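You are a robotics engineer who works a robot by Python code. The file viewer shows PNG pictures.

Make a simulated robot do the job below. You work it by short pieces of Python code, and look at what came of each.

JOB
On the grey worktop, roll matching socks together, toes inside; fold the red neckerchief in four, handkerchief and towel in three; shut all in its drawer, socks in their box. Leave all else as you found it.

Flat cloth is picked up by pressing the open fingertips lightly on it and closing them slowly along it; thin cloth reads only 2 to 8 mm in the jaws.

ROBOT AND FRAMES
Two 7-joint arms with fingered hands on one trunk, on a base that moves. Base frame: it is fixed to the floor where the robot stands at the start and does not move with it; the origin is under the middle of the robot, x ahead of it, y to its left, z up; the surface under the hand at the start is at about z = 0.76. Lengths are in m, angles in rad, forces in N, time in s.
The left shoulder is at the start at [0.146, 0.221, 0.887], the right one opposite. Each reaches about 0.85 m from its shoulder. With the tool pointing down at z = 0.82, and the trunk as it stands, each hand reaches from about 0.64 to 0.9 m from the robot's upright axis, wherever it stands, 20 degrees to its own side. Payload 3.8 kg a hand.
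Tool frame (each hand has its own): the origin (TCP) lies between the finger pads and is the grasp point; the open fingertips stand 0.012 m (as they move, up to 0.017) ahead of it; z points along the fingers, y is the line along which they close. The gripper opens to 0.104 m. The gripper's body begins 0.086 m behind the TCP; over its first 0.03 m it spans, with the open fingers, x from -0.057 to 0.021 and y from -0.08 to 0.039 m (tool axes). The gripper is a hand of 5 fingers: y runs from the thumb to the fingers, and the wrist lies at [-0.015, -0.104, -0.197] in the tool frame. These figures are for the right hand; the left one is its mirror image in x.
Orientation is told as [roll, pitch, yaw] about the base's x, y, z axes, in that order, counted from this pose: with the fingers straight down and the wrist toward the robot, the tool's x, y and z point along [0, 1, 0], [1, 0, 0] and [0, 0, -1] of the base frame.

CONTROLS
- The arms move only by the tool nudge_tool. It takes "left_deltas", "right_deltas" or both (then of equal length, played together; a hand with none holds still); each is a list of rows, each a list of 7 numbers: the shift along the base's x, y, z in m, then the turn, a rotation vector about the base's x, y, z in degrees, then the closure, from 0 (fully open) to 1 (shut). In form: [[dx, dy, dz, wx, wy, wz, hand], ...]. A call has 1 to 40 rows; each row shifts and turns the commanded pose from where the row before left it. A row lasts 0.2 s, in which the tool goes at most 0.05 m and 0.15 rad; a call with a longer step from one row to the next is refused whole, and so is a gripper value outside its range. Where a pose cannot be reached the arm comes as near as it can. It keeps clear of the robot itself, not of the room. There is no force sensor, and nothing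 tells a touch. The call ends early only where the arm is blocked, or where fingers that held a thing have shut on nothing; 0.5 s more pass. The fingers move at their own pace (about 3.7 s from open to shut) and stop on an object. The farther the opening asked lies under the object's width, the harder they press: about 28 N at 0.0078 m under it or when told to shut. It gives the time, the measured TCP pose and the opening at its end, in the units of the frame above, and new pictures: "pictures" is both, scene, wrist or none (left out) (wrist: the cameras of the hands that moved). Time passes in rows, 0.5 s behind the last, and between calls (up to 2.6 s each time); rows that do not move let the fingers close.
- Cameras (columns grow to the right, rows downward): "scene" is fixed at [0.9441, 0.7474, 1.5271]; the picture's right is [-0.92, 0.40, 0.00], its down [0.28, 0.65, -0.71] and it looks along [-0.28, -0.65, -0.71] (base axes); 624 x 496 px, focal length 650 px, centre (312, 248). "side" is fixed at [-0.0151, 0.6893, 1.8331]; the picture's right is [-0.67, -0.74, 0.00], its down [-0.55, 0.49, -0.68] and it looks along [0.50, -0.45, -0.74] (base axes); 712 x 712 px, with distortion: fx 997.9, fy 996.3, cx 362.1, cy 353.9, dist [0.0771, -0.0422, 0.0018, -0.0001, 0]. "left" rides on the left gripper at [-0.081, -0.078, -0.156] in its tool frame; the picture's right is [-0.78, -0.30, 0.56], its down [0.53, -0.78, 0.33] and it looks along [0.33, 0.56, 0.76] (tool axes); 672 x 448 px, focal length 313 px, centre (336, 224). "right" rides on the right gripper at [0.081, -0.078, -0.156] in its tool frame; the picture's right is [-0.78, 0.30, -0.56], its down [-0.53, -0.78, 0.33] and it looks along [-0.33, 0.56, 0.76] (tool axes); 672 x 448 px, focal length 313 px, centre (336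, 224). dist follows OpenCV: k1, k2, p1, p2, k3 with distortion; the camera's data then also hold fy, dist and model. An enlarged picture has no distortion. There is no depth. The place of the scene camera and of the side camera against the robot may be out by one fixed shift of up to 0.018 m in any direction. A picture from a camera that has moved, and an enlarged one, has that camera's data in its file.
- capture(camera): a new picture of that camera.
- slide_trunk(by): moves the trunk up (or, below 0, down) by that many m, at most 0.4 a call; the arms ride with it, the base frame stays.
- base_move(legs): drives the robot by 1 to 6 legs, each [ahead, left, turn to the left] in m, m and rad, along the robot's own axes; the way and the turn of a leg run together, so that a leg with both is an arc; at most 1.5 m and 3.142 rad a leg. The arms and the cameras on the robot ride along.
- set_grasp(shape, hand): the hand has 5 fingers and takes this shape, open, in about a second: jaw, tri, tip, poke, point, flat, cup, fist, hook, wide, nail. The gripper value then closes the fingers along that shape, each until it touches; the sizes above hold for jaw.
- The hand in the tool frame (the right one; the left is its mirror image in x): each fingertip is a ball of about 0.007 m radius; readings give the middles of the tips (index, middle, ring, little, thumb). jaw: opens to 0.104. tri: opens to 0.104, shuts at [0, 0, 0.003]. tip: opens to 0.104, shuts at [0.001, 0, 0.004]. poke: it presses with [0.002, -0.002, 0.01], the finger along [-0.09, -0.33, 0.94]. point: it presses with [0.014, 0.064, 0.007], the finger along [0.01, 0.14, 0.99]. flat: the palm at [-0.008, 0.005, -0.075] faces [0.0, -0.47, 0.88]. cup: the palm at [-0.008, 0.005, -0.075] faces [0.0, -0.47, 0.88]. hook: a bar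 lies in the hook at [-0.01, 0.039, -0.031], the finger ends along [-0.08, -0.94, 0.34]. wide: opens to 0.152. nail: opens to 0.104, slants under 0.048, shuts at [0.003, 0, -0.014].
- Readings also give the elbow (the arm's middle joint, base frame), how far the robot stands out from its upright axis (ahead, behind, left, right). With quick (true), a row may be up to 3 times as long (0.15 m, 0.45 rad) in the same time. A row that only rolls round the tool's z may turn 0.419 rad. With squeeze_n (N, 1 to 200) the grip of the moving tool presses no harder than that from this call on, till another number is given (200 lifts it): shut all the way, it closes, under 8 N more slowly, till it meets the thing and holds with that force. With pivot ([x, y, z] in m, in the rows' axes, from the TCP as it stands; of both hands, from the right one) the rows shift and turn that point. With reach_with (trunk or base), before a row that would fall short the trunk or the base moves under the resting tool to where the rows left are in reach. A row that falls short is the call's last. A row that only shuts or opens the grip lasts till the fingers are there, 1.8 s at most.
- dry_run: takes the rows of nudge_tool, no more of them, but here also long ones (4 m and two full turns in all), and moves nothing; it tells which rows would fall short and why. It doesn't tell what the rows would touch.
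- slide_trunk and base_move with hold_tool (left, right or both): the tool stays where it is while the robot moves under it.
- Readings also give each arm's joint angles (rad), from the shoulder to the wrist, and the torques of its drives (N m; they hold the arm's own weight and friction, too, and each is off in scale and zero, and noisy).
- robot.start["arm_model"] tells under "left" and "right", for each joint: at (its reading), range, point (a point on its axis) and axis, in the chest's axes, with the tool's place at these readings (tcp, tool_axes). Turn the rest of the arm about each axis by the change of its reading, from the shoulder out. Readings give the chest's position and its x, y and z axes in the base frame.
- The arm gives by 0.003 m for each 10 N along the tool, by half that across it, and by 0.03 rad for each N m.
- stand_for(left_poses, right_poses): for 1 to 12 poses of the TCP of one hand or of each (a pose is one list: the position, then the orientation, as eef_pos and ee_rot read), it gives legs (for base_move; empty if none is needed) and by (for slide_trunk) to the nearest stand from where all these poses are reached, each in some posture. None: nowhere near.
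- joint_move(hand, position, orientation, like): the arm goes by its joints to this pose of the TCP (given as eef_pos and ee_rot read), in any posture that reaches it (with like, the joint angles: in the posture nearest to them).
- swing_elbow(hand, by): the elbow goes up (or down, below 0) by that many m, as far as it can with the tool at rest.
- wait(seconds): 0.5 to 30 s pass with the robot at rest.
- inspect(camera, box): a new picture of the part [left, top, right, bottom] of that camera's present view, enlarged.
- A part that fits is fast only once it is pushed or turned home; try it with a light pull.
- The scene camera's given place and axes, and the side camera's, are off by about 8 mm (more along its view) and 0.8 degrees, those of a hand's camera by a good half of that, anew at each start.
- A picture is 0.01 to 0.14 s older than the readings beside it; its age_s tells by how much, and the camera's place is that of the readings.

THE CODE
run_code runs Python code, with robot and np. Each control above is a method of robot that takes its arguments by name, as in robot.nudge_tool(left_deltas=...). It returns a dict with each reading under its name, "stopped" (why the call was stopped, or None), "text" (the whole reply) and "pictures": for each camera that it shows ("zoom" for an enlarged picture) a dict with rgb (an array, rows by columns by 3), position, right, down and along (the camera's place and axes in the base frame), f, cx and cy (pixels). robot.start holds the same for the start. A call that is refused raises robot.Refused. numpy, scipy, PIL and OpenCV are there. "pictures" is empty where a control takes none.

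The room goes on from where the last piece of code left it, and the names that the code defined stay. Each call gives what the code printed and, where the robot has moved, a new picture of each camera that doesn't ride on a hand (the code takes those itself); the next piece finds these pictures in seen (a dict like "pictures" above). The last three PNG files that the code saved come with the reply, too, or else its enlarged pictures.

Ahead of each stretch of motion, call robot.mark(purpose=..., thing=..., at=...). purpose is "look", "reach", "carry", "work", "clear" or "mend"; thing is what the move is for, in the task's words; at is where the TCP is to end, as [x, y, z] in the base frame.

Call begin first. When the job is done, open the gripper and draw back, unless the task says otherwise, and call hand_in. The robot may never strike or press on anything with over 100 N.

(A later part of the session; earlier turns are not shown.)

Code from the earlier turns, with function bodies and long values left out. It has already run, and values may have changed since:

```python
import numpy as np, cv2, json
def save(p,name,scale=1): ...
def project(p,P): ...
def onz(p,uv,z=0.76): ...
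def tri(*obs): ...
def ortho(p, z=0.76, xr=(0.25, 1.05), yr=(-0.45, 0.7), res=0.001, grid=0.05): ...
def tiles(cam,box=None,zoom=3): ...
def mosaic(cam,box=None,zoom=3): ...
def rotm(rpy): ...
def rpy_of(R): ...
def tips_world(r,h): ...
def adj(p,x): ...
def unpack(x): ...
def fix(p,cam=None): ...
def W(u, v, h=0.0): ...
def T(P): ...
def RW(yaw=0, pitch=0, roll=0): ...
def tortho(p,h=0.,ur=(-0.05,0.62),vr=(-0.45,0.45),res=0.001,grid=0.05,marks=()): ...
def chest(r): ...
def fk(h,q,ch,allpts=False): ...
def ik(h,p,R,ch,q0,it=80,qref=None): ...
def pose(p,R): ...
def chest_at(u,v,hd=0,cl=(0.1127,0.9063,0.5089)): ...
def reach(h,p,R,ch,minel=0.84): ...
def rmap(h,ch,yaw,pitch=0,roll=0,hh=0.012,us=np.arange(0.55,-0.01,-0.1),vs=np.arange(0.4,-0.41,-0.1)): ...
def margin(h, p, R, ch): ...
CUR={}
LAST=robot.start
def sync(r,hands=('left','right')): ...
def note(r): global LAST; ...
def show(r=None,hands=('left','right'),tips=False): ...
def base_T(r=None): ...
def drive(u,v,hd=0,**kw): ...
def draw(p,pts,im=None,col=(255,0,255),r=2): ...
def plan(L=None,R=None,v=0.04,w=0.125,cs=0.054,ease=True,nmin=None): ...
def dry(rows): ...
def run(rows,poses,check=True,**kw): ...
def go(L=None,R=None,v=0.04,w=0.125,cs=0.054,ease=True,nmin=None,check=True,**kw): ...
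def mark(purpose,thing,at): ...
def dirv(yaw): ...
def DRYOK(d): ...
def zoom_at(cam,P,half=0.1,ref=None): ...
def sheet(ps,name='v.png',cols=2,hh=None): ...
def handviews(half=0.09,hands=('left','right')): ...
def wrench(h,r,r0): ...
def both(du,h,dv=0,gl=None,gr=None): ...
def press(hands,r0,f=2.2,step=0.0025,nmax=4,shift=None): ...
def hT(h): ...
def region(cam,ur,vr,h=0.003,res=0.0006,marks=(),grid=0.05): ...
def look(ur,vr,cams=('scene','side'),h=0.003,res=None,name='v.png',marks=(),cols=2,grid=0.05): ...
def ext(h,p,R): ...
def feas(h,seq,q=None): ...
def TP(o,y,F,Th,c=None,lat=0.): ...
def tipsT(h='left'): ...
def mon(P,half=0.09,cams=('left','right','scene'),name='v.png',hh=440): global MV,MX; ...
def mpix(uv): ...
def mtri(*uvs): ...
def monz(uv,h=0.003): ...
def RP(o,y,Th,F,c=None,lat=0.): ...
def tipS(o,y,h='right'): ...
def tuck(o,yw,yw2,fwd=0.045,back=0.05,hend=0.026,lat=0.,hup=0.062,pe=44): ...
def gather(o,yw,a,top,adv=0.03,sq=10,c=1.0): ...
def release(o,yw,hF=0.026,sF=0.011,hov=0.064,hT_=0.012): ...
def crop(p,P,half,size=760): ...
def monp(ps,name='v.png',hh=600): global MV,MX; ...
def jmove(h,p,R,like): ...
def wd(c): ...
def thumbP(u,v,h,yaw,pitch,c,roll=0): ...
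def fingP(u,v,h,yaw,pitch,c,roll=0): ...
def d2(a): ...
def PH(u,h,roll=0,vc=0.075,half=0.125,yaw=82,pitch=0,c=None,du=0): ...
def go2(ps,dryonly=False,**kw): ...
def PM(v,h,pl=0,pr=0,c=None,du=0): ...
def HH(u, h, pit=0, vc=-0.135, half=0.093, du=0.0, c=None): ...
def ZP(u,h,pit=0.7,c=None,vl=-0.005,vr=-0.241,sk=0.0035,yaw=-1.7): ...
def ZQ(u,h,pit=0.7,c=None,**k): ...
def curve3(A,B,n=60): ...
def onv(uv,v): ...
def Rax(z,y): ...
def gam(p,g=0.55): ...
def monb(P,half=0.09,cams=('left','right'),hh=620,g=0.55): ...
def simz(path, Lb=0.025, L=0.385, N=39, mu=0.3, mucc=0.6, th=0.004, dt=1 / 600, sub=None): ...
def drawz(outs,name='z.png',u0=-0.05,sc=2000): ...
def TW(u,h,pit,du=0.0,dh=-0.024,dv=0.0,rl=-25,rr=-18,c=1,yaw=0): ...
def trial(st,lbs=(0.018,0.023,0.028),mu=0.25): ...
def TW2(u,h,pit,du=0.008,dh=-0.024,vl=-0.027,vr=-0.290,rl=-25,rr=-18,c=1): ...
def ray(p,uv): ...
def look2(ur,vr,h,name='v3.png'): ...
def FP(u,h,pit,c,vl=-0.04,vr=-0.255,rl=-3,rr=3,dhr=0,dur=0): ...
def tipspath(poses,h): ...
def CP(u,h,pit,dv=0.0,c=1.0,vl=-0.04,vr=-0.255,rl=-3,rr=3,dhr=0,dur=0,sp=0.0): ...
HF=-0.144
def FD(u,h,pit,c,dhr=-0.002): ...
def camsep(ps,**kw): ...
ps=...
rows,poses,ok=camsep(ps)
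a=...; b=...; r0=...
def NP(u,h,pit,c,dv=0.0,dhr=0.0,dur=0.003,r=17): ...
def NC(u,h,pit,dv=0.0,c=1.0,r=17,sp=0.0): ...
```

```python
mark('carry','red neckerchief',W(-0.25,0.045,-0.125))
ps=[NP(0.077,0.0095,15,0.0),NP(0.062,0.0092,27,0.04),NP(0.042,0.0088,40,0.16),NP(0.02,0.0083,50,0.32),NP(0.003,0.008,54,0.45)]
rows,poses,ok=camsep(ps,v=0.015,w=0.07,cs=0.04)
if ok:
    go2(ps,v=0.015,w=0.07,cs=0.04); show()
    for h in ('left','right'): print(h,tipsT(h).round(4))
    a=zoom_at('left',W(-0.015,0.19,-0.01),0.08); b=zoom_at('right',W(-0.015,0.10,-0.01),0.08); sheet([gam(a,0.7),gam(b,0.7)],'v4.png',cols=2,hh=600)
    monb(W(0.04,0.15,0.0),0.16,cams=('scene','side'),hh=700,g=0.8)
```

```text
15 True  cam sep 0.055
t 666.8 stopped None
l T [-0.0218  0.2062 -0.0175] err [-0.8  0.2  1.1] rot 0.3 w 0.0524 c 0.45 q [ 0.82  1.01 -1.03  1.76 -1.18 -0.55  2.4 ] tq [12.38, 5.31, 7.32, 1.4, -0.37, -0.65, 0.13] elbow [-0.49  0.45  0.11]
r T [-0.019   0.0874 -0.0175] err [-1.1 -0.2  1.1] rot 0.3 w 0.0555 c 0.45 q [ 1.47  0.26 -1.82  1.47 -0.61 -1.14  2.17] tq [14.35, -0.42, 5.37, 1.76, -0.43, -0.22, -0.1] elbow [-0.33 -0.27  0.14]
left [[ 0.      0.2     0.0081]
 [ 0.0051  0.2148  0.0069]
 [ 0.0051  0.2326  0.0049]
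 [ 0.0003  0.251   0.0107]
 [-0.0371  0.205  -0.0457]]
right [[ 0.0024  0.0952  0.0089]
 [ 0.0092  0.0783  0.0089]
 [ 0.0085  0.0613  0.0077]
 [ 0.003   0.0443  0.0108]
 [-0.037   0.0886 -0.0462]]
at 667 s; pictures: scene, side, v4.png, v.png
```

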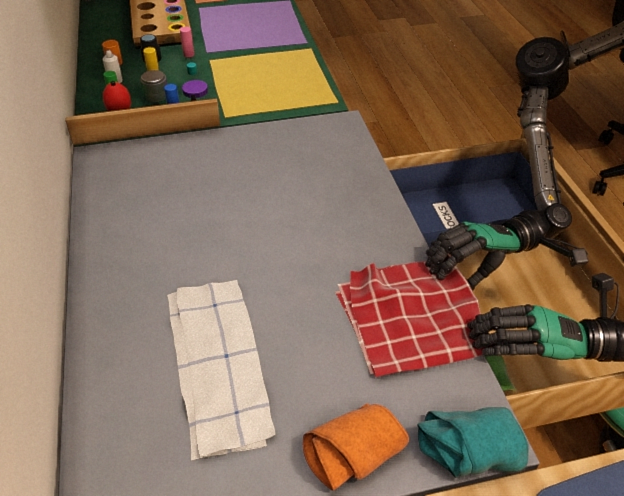

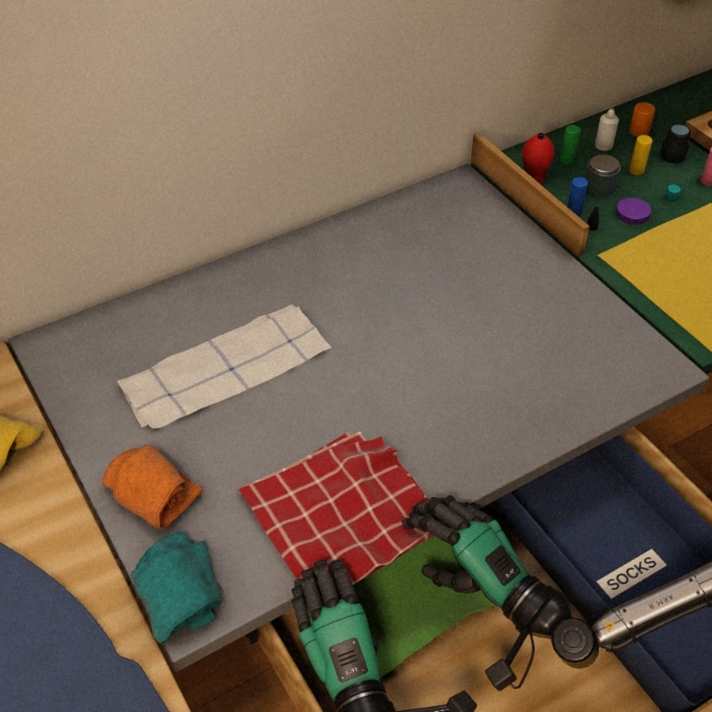

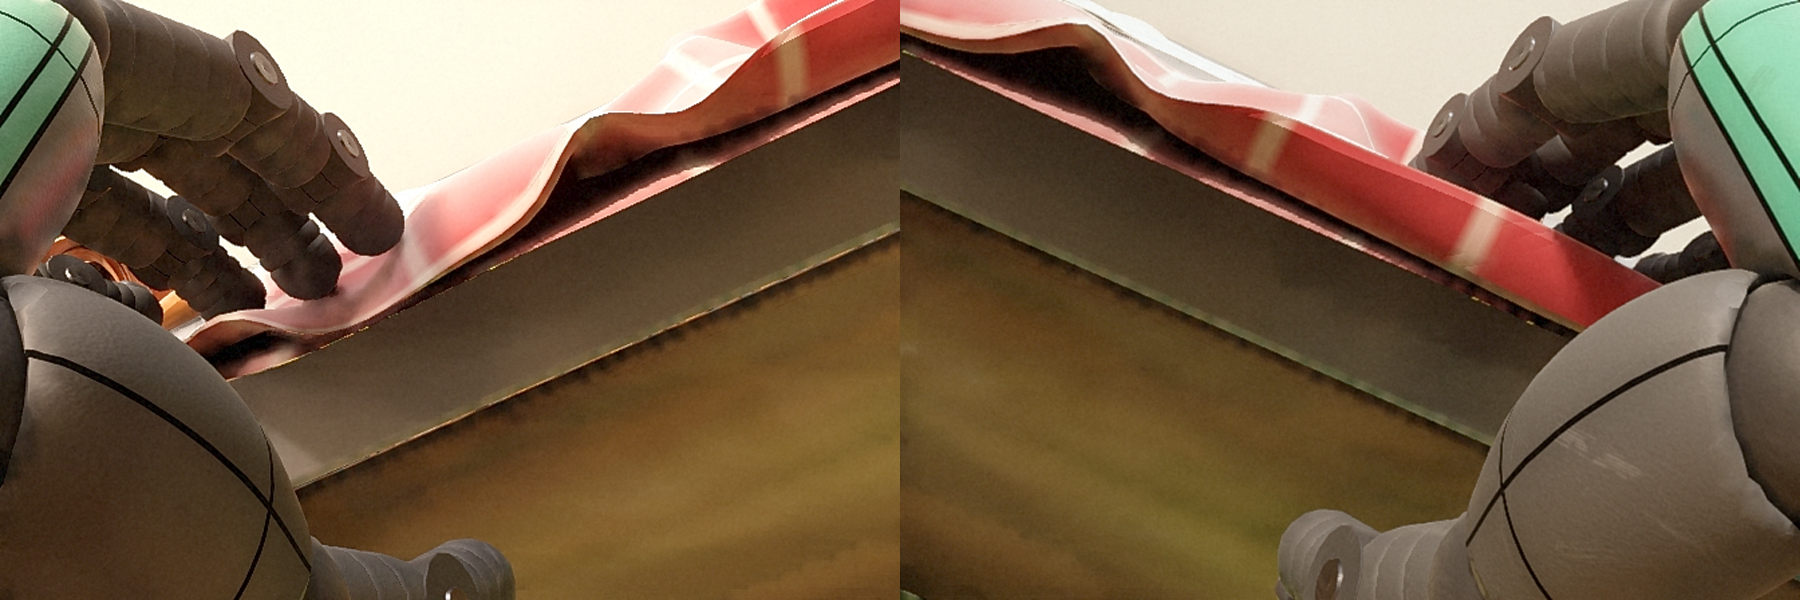

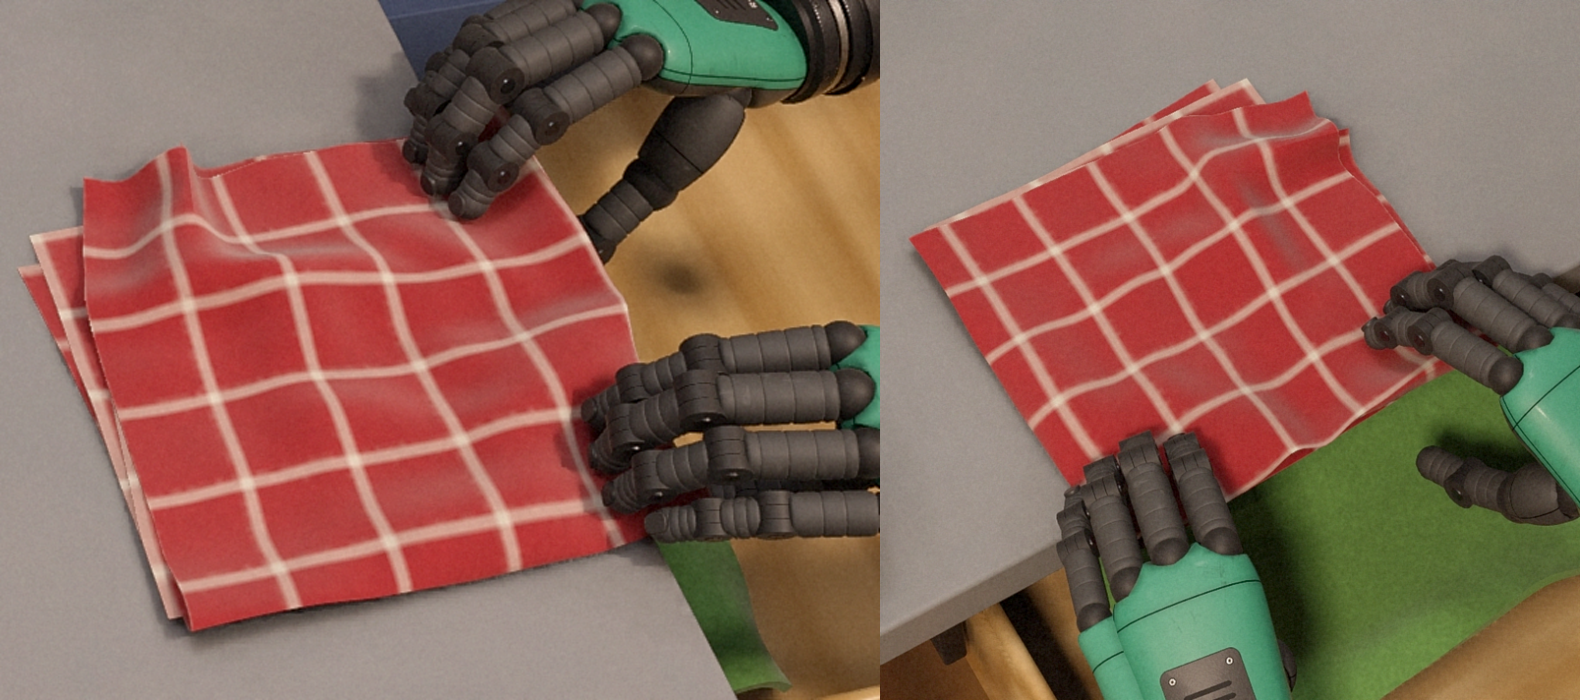

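```python
ps=[NP(0.001,0.0085,48,0.70,dur=0.002),NP(-0.001,0.0095,41,0.88,dur=0.001),NP(-0.004,0.011,37,1.0,dur=0.001)]
go2(ps,v=0.015,w=0.07,cs=0.05,squeeze_n=14)
r=robot.wait(seconds=0.5); note(r); show()
for h in ('left','right'): print(h,tipsT(h).round(4))
a=zoom_at('left',W(-0.015,0.19,0.005),0.06); b=zoom_at('right',W(-0.015,0.10,0.005),0.06); sheet([gam(a,0.7),gam(b,0.7)],'v4.png',cols=2,hh=600)
monb(W(0.04,0.15,0.0),0.16,cams=('scene','side'),hh=700,g=0.8)
```

```text
t 670.5 stopped None
l T [-0.0133  0.2054  0.0128] err [-1.6 -0.5  3. ] rot 0.3 w 0.0 c 1.00 q [ 1.2   1.12 -1.25  1.86 -0.21 -0.48  1.77] tq [10.84, 4.67, 6.64, -0.11, -0.28, -0.17, 0.02] elbow [-0.46  0.47  0.17]
r T [-0.0115  0.0873  0.0137] err [-0.7 -0.4  3.9] rot 0.3 w 0.0 c 1.00 q [ 1.6   0.31 -1.72  1.57 -0.11 -1.02  1.93] tq [13.24, -0.01, 4.47, 1.31, 0.23, -0.07, -0.18] elbow [-0.32 -0.28  0.18]
left [[-0.0065  0.1978  0.0145]
 [-0.0042  0.2151  0.0083]
 [-0.0081  0.2325  0.0066]
 [-0.0109  0.2492  0.0126]
 [-0.0178  0.2037  0.004 ]]
right [[-0.0045  0.0914  0.0141]
 [-0.0013  0.0785  0.0117]
 [-0.0027  0.0606  0.0089]
 [-0.0088  0.0425  0.0135]
 [-0.0163  0.0869  0.0056]]
at 670 s; pictures: scene, side, v4.png, v.png
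```

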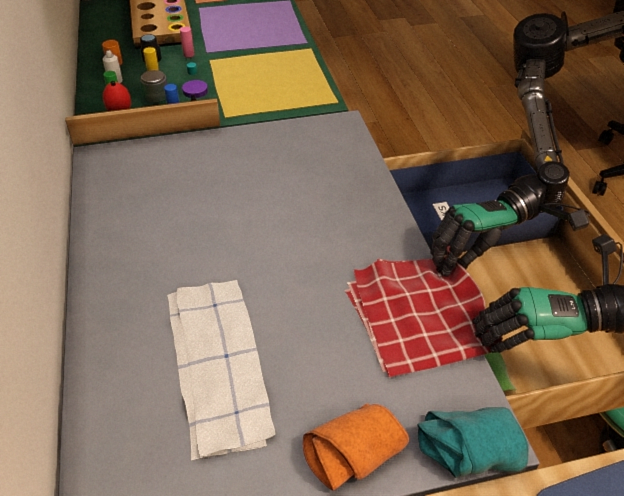

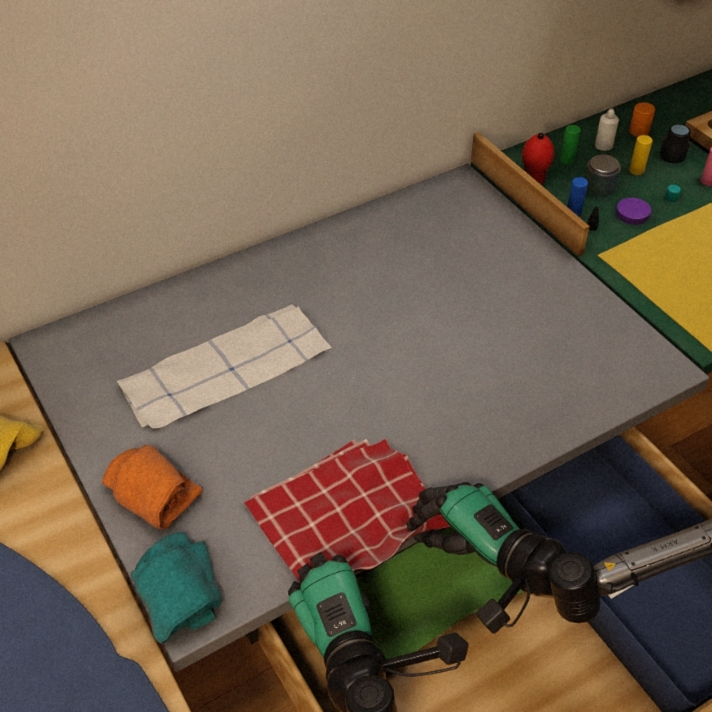

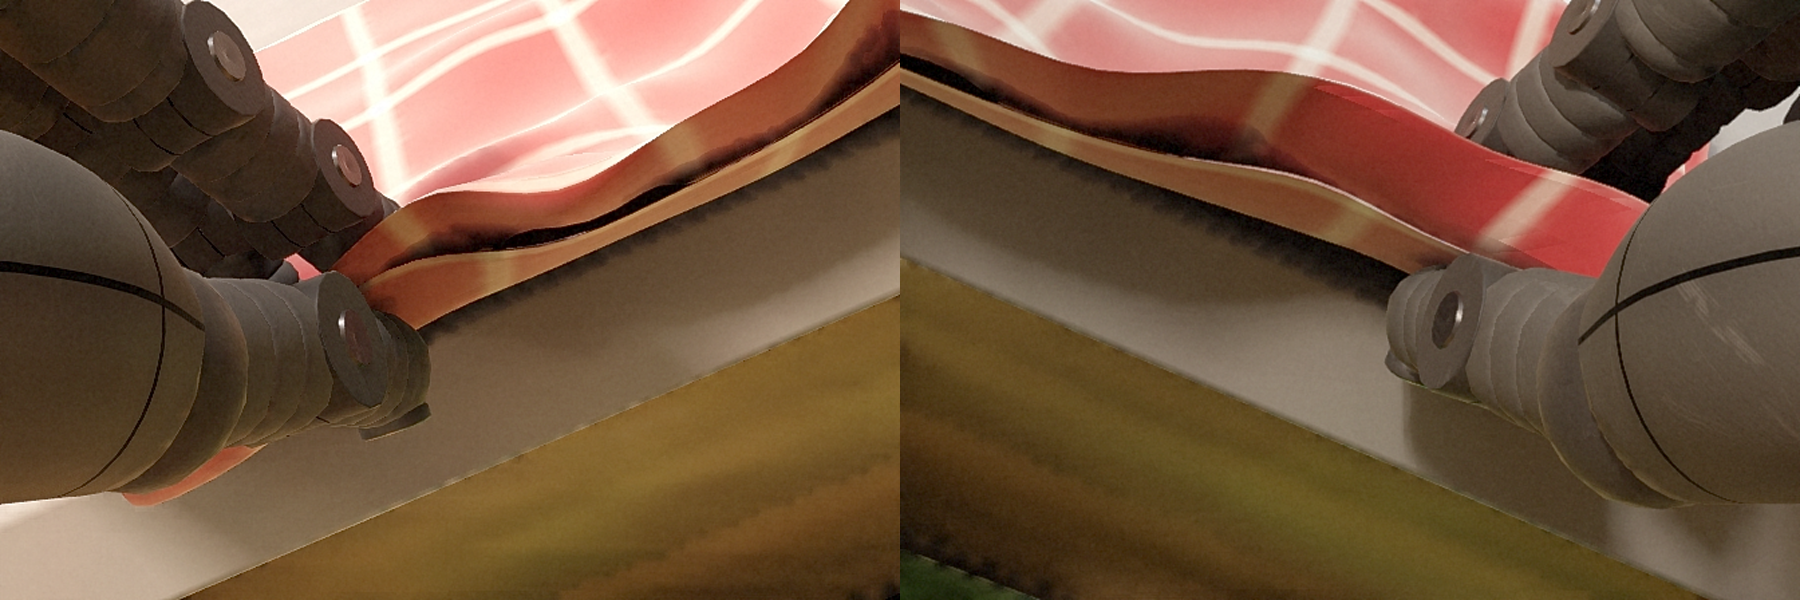

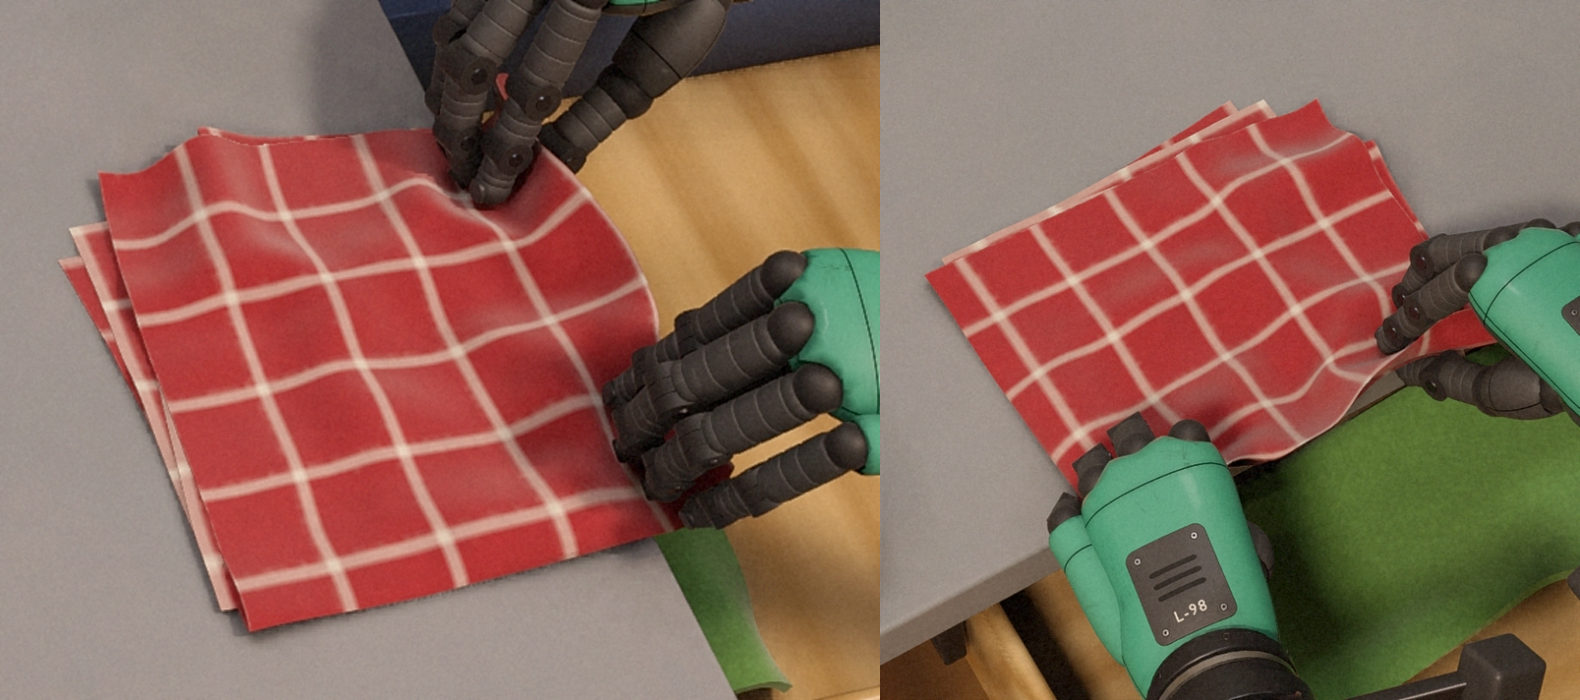

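```python
print(LAST['time'], T(CUR['left'][0]).round(3))
ps=[NC(-0.022,0.05,35),NC(-0.04,0.115,28,dv=-0.01),NC(-0.065,0.135,24,dv=-0.035,sp=0.001)]
rows,poses,ok=camsep(ps,v=0.025)
if ok:
    go2(ps,v=0.025); show()
    monb(W(-0.05,0.11,0.04),0.18,cams=('scene','side'),hh=700,g=0.8)
    a=robot.capture(camera='left')['pictures']['left']; b=robot.capture(camera='right')['pictures']['right']
    sheet([gam(a,0.7),gam(b,0.7)],'v4.png',cols=2,hh=620)
```

```text
670.5 [-0.012  0.206  0.01 ]
8 True  cam sep 0.052
t 672.4 stopped None
l T [-0.0658  0.171   0.1356] err [-0.8  0.2  0.6] rot 0.2 w 0.0 c 1.00 q [ 1.68  1.22 -1.35  2.13  0.7  -0.82  1.27] tq [13.0, 0.47, 9.48, -0.89, -0.49, 0.35, 0.07] elbow [-0.46  0.48  0.24]
r T [-0.0655  0.0523  0.1352] err [-0.6 -0.6  0.2] rot 0.2 w 0.0 c 1.00 q [ 1.84  0.5  -1.53  1.91  0.5  -1.2   1.64] tq [16.74, -0.08, 8.11, -0.14, -1.02, 0.2, -0.15] elbow [-0.32 -0.34  0.25]
at 672 s; pictures: scene, side, v.png, v4.png
```

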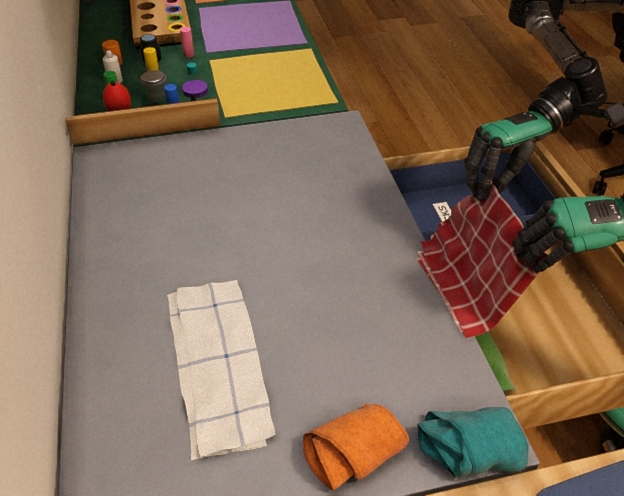

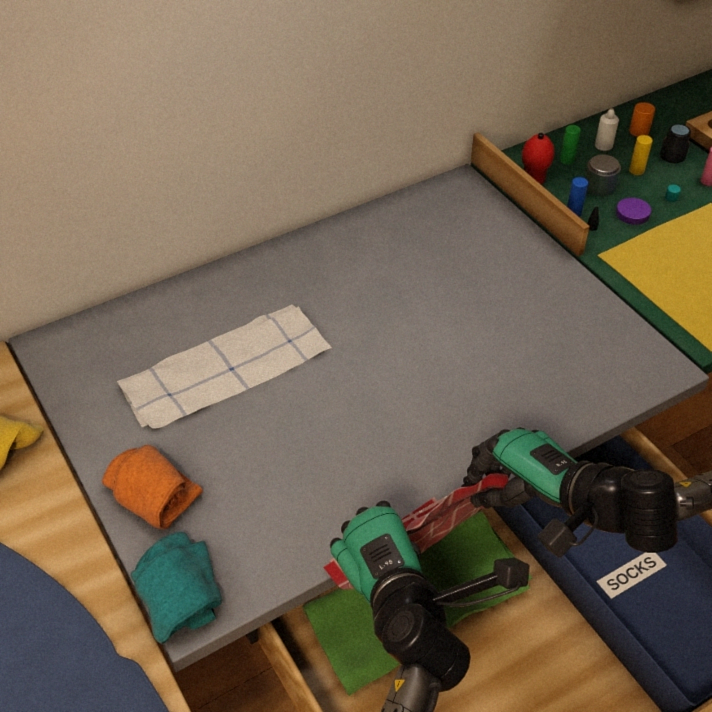

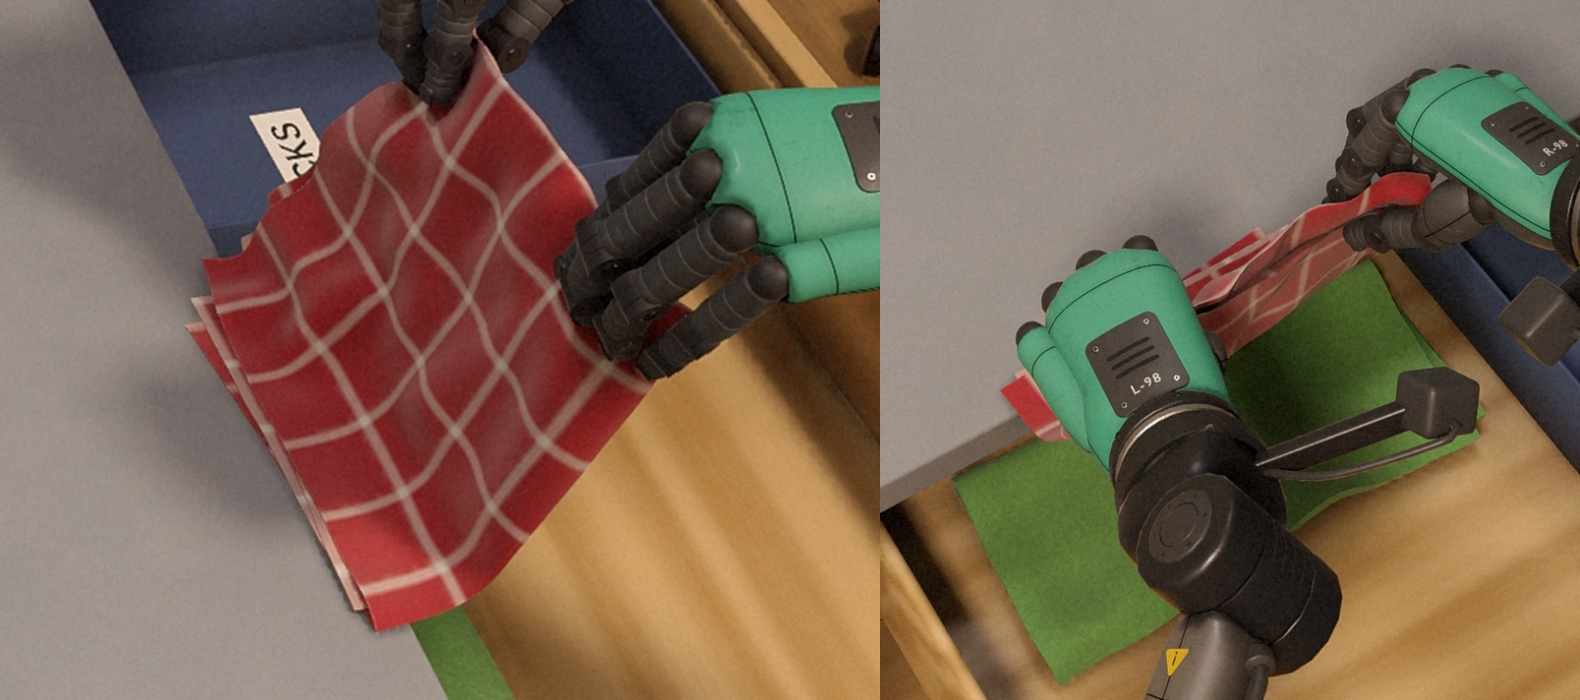

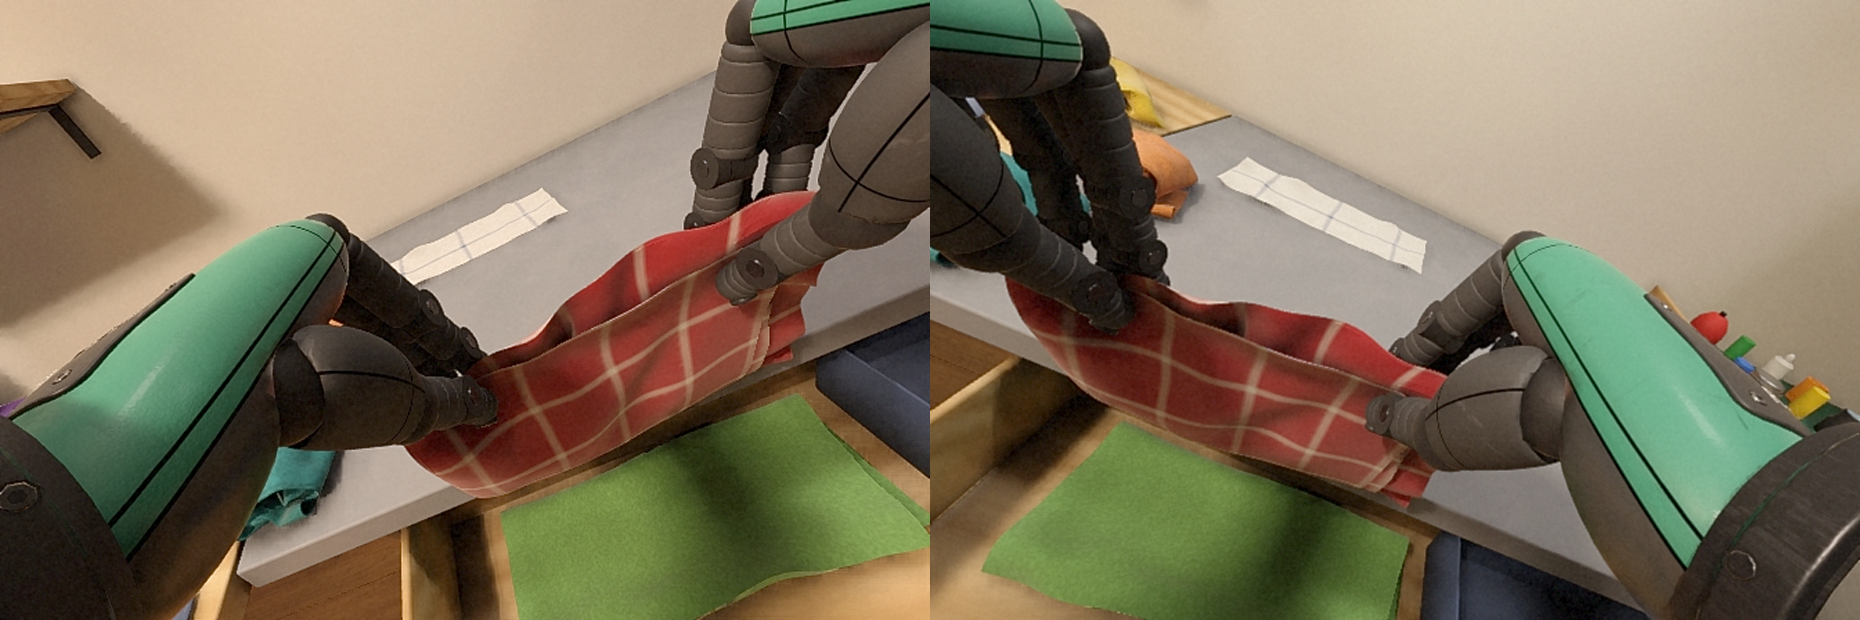

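```python
DN=-0.045
ps=[NC(-0.088,0.125,22,dv=DN,sp=0.002),NC(-0.08,0.095,22,dv=DN,sp=0.002),NC(-0.07,0.07,22,dv=DN,sp=0.002)]
go2(ps,v=0.02); r=robot.wait(seconds=0.5); note(r); show()
monb(W(-0.06,0.10,-0.03),0.18,cams=('scene','side'),hh=700,g=0.8)
a=robot.capture(camera='left')['pictures']['left']; b=robot.capture(camera='right')['pictures']['right']
sheet([gam(a,0.7),gam(b,0.7)],'v4.png',cols=2,hh=620)
```

```text
t 674.7 stopped None
l T [-0.0703  0.1615  0.0706] err [-0.4 -0.4  0.6] rot 0.3 w 0.0 c 1.00 q [ 1.55  1.18 -1.39  2.12  0.53 -0.78  1.38] tq [13.6, 2.31, 8.83, -0.11, -0.58, 0.38, 0.09] elbow [-0.46  0.48  0.22]
r T [-0.0708  0.0421  0.0704] err [-0.8  0.2  0.4] rot 0.2 w 0.0 c 1.00 q [ 1.74  0.53 -1.6   1.91  0.39 -1.14  1.7 ] tq [16.26, 0.38, 7.92, 0.81, -1.08, 0.16, -0.12] elbow [-0.33 -0.35  0.22]
at 676 s; pictures: scene, side, v.png, v4.png
```

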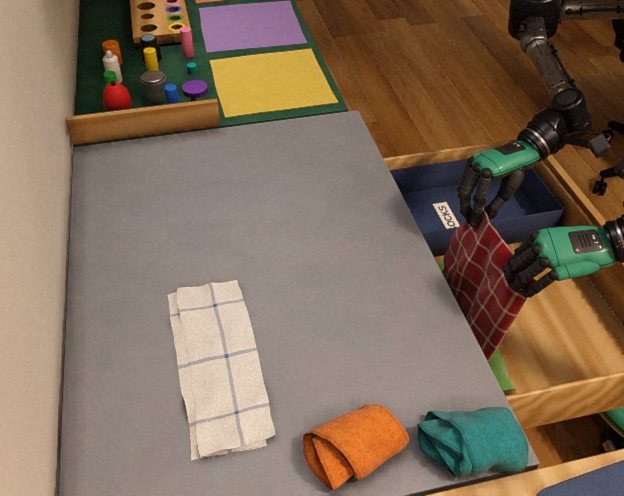

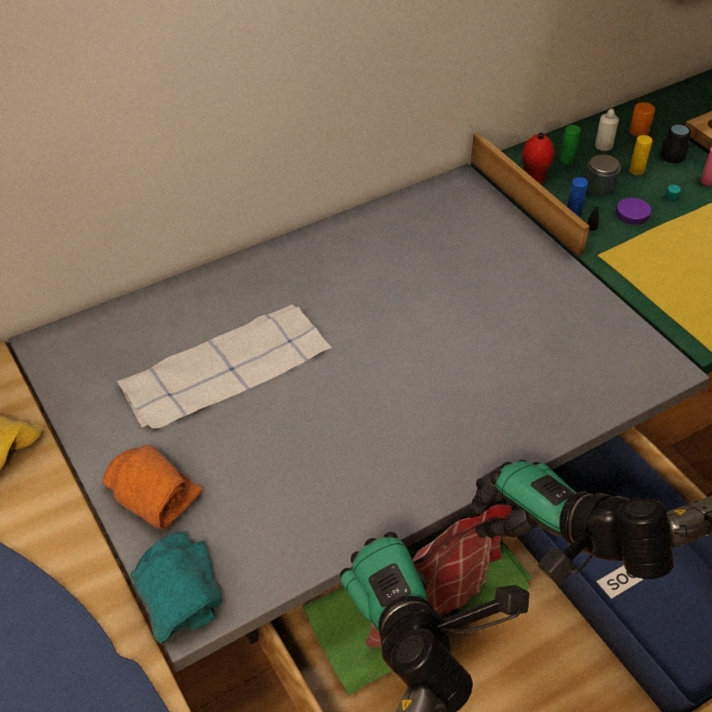

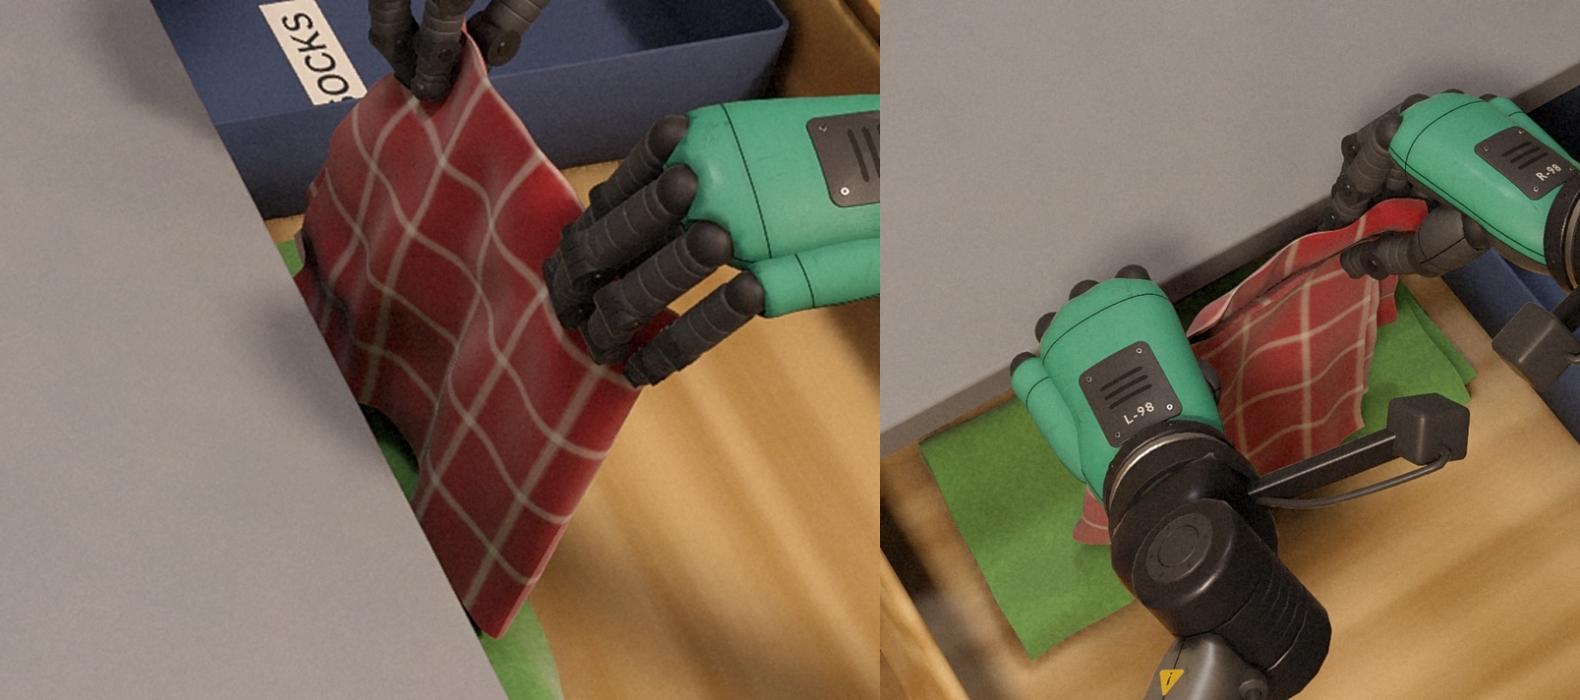

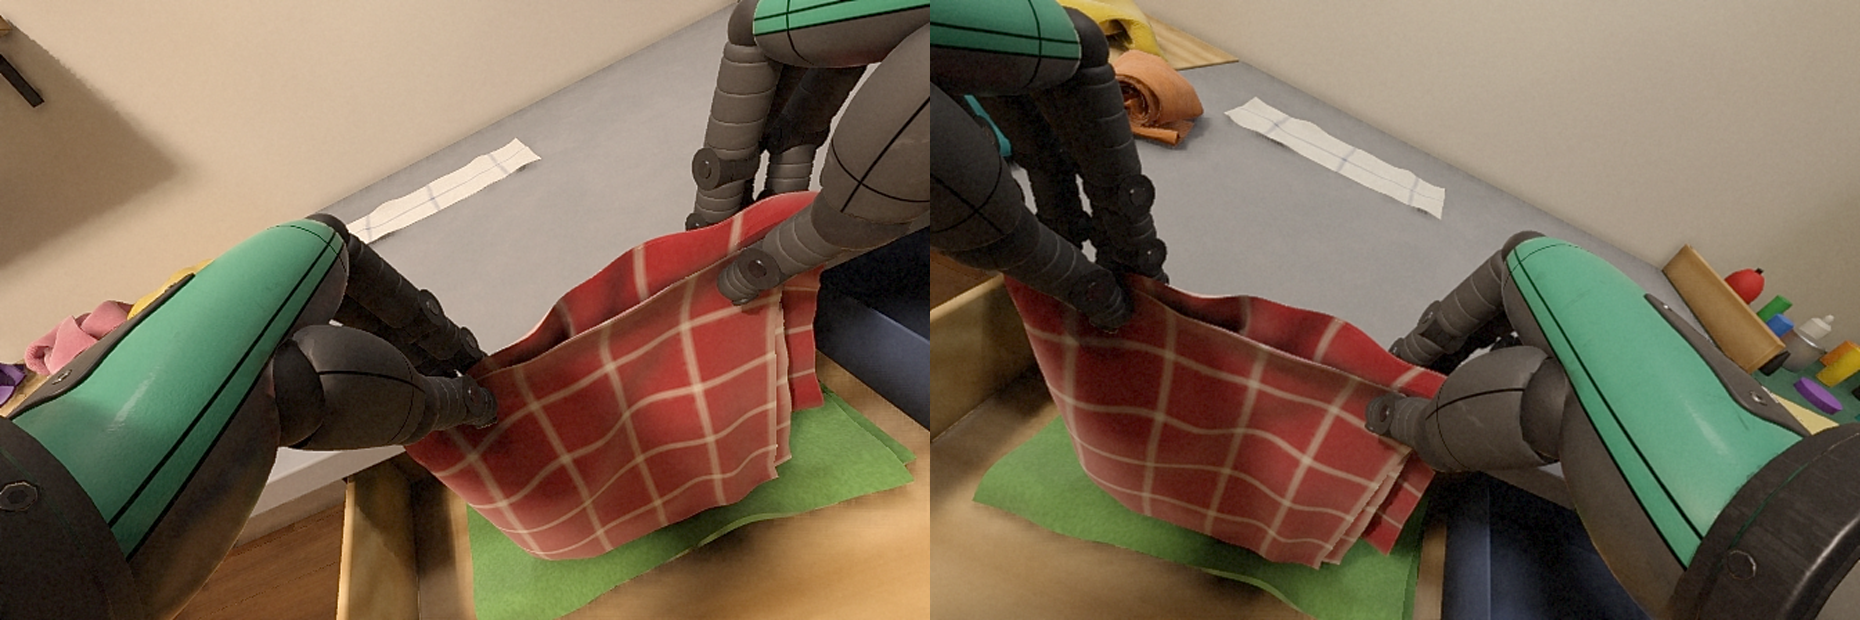

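```python
ps=[NC(-0.088,0.04,20,dv=DN,sp=0.002),NC(-0.14,-0.012,14,dv=DN,sp=0.002),NC(-0.198,-0.068,7,dv=DN,sp=0.002),NC(-0.243,-0.115,2,dv=DN,sp=0.002)]
rows,poses,ok=camsep(ps,v=0.025)
if ok:
    go2(ps,v=0.025); show(); r0=LAST
    monb(W(-0.17,0.10,-0.13),0.2,cams=('scene','side'),hh=700,g=0.8)
    a=robot.capture(camera='left')['pictures']['left']; b=robot.capture(camera='right')['pictures']['right']
    sheet([gam(a,0.7),gam(b,0.7)],'v4.png',cols=2,hh=620)
    look((-0.36,0.07),(-0.12,0.32),cams=('side','left','right'),h=HF+0.004,name='v3.png',cols=3)
```

```text
12 True  cam sep 0.056
t 679.5 stopped None
l T [-0.2437  0.162  -0.1147] err [-0.7  0.1  0.3] rot 0.3 w 0.0 c 1.00 q [ 1.18  1.31 -1.57  2.32  0.23 -0.78  1.63] tq [8.62, 4.02, 6.28, 1.44, -0.44, 0.26, 0.06] elbow [-0.51  0.5   0.19]
r T [-0.2437  0.0418 -0.1148] err [-0.7 -0.1  0.2] rot 0.3 w 0.0 c 1.00 q [ 1.44  0.55 -1.81  2.1   0.25 -1.25  1.94] tq [12.95, -0.15, 6.35, 3.27, -0.77, 0.07, -0.16] elbow [-0.36 -0.35  0.14]
at 679 s; pictures: scene, side, v.png, v4.png, v3.png
```

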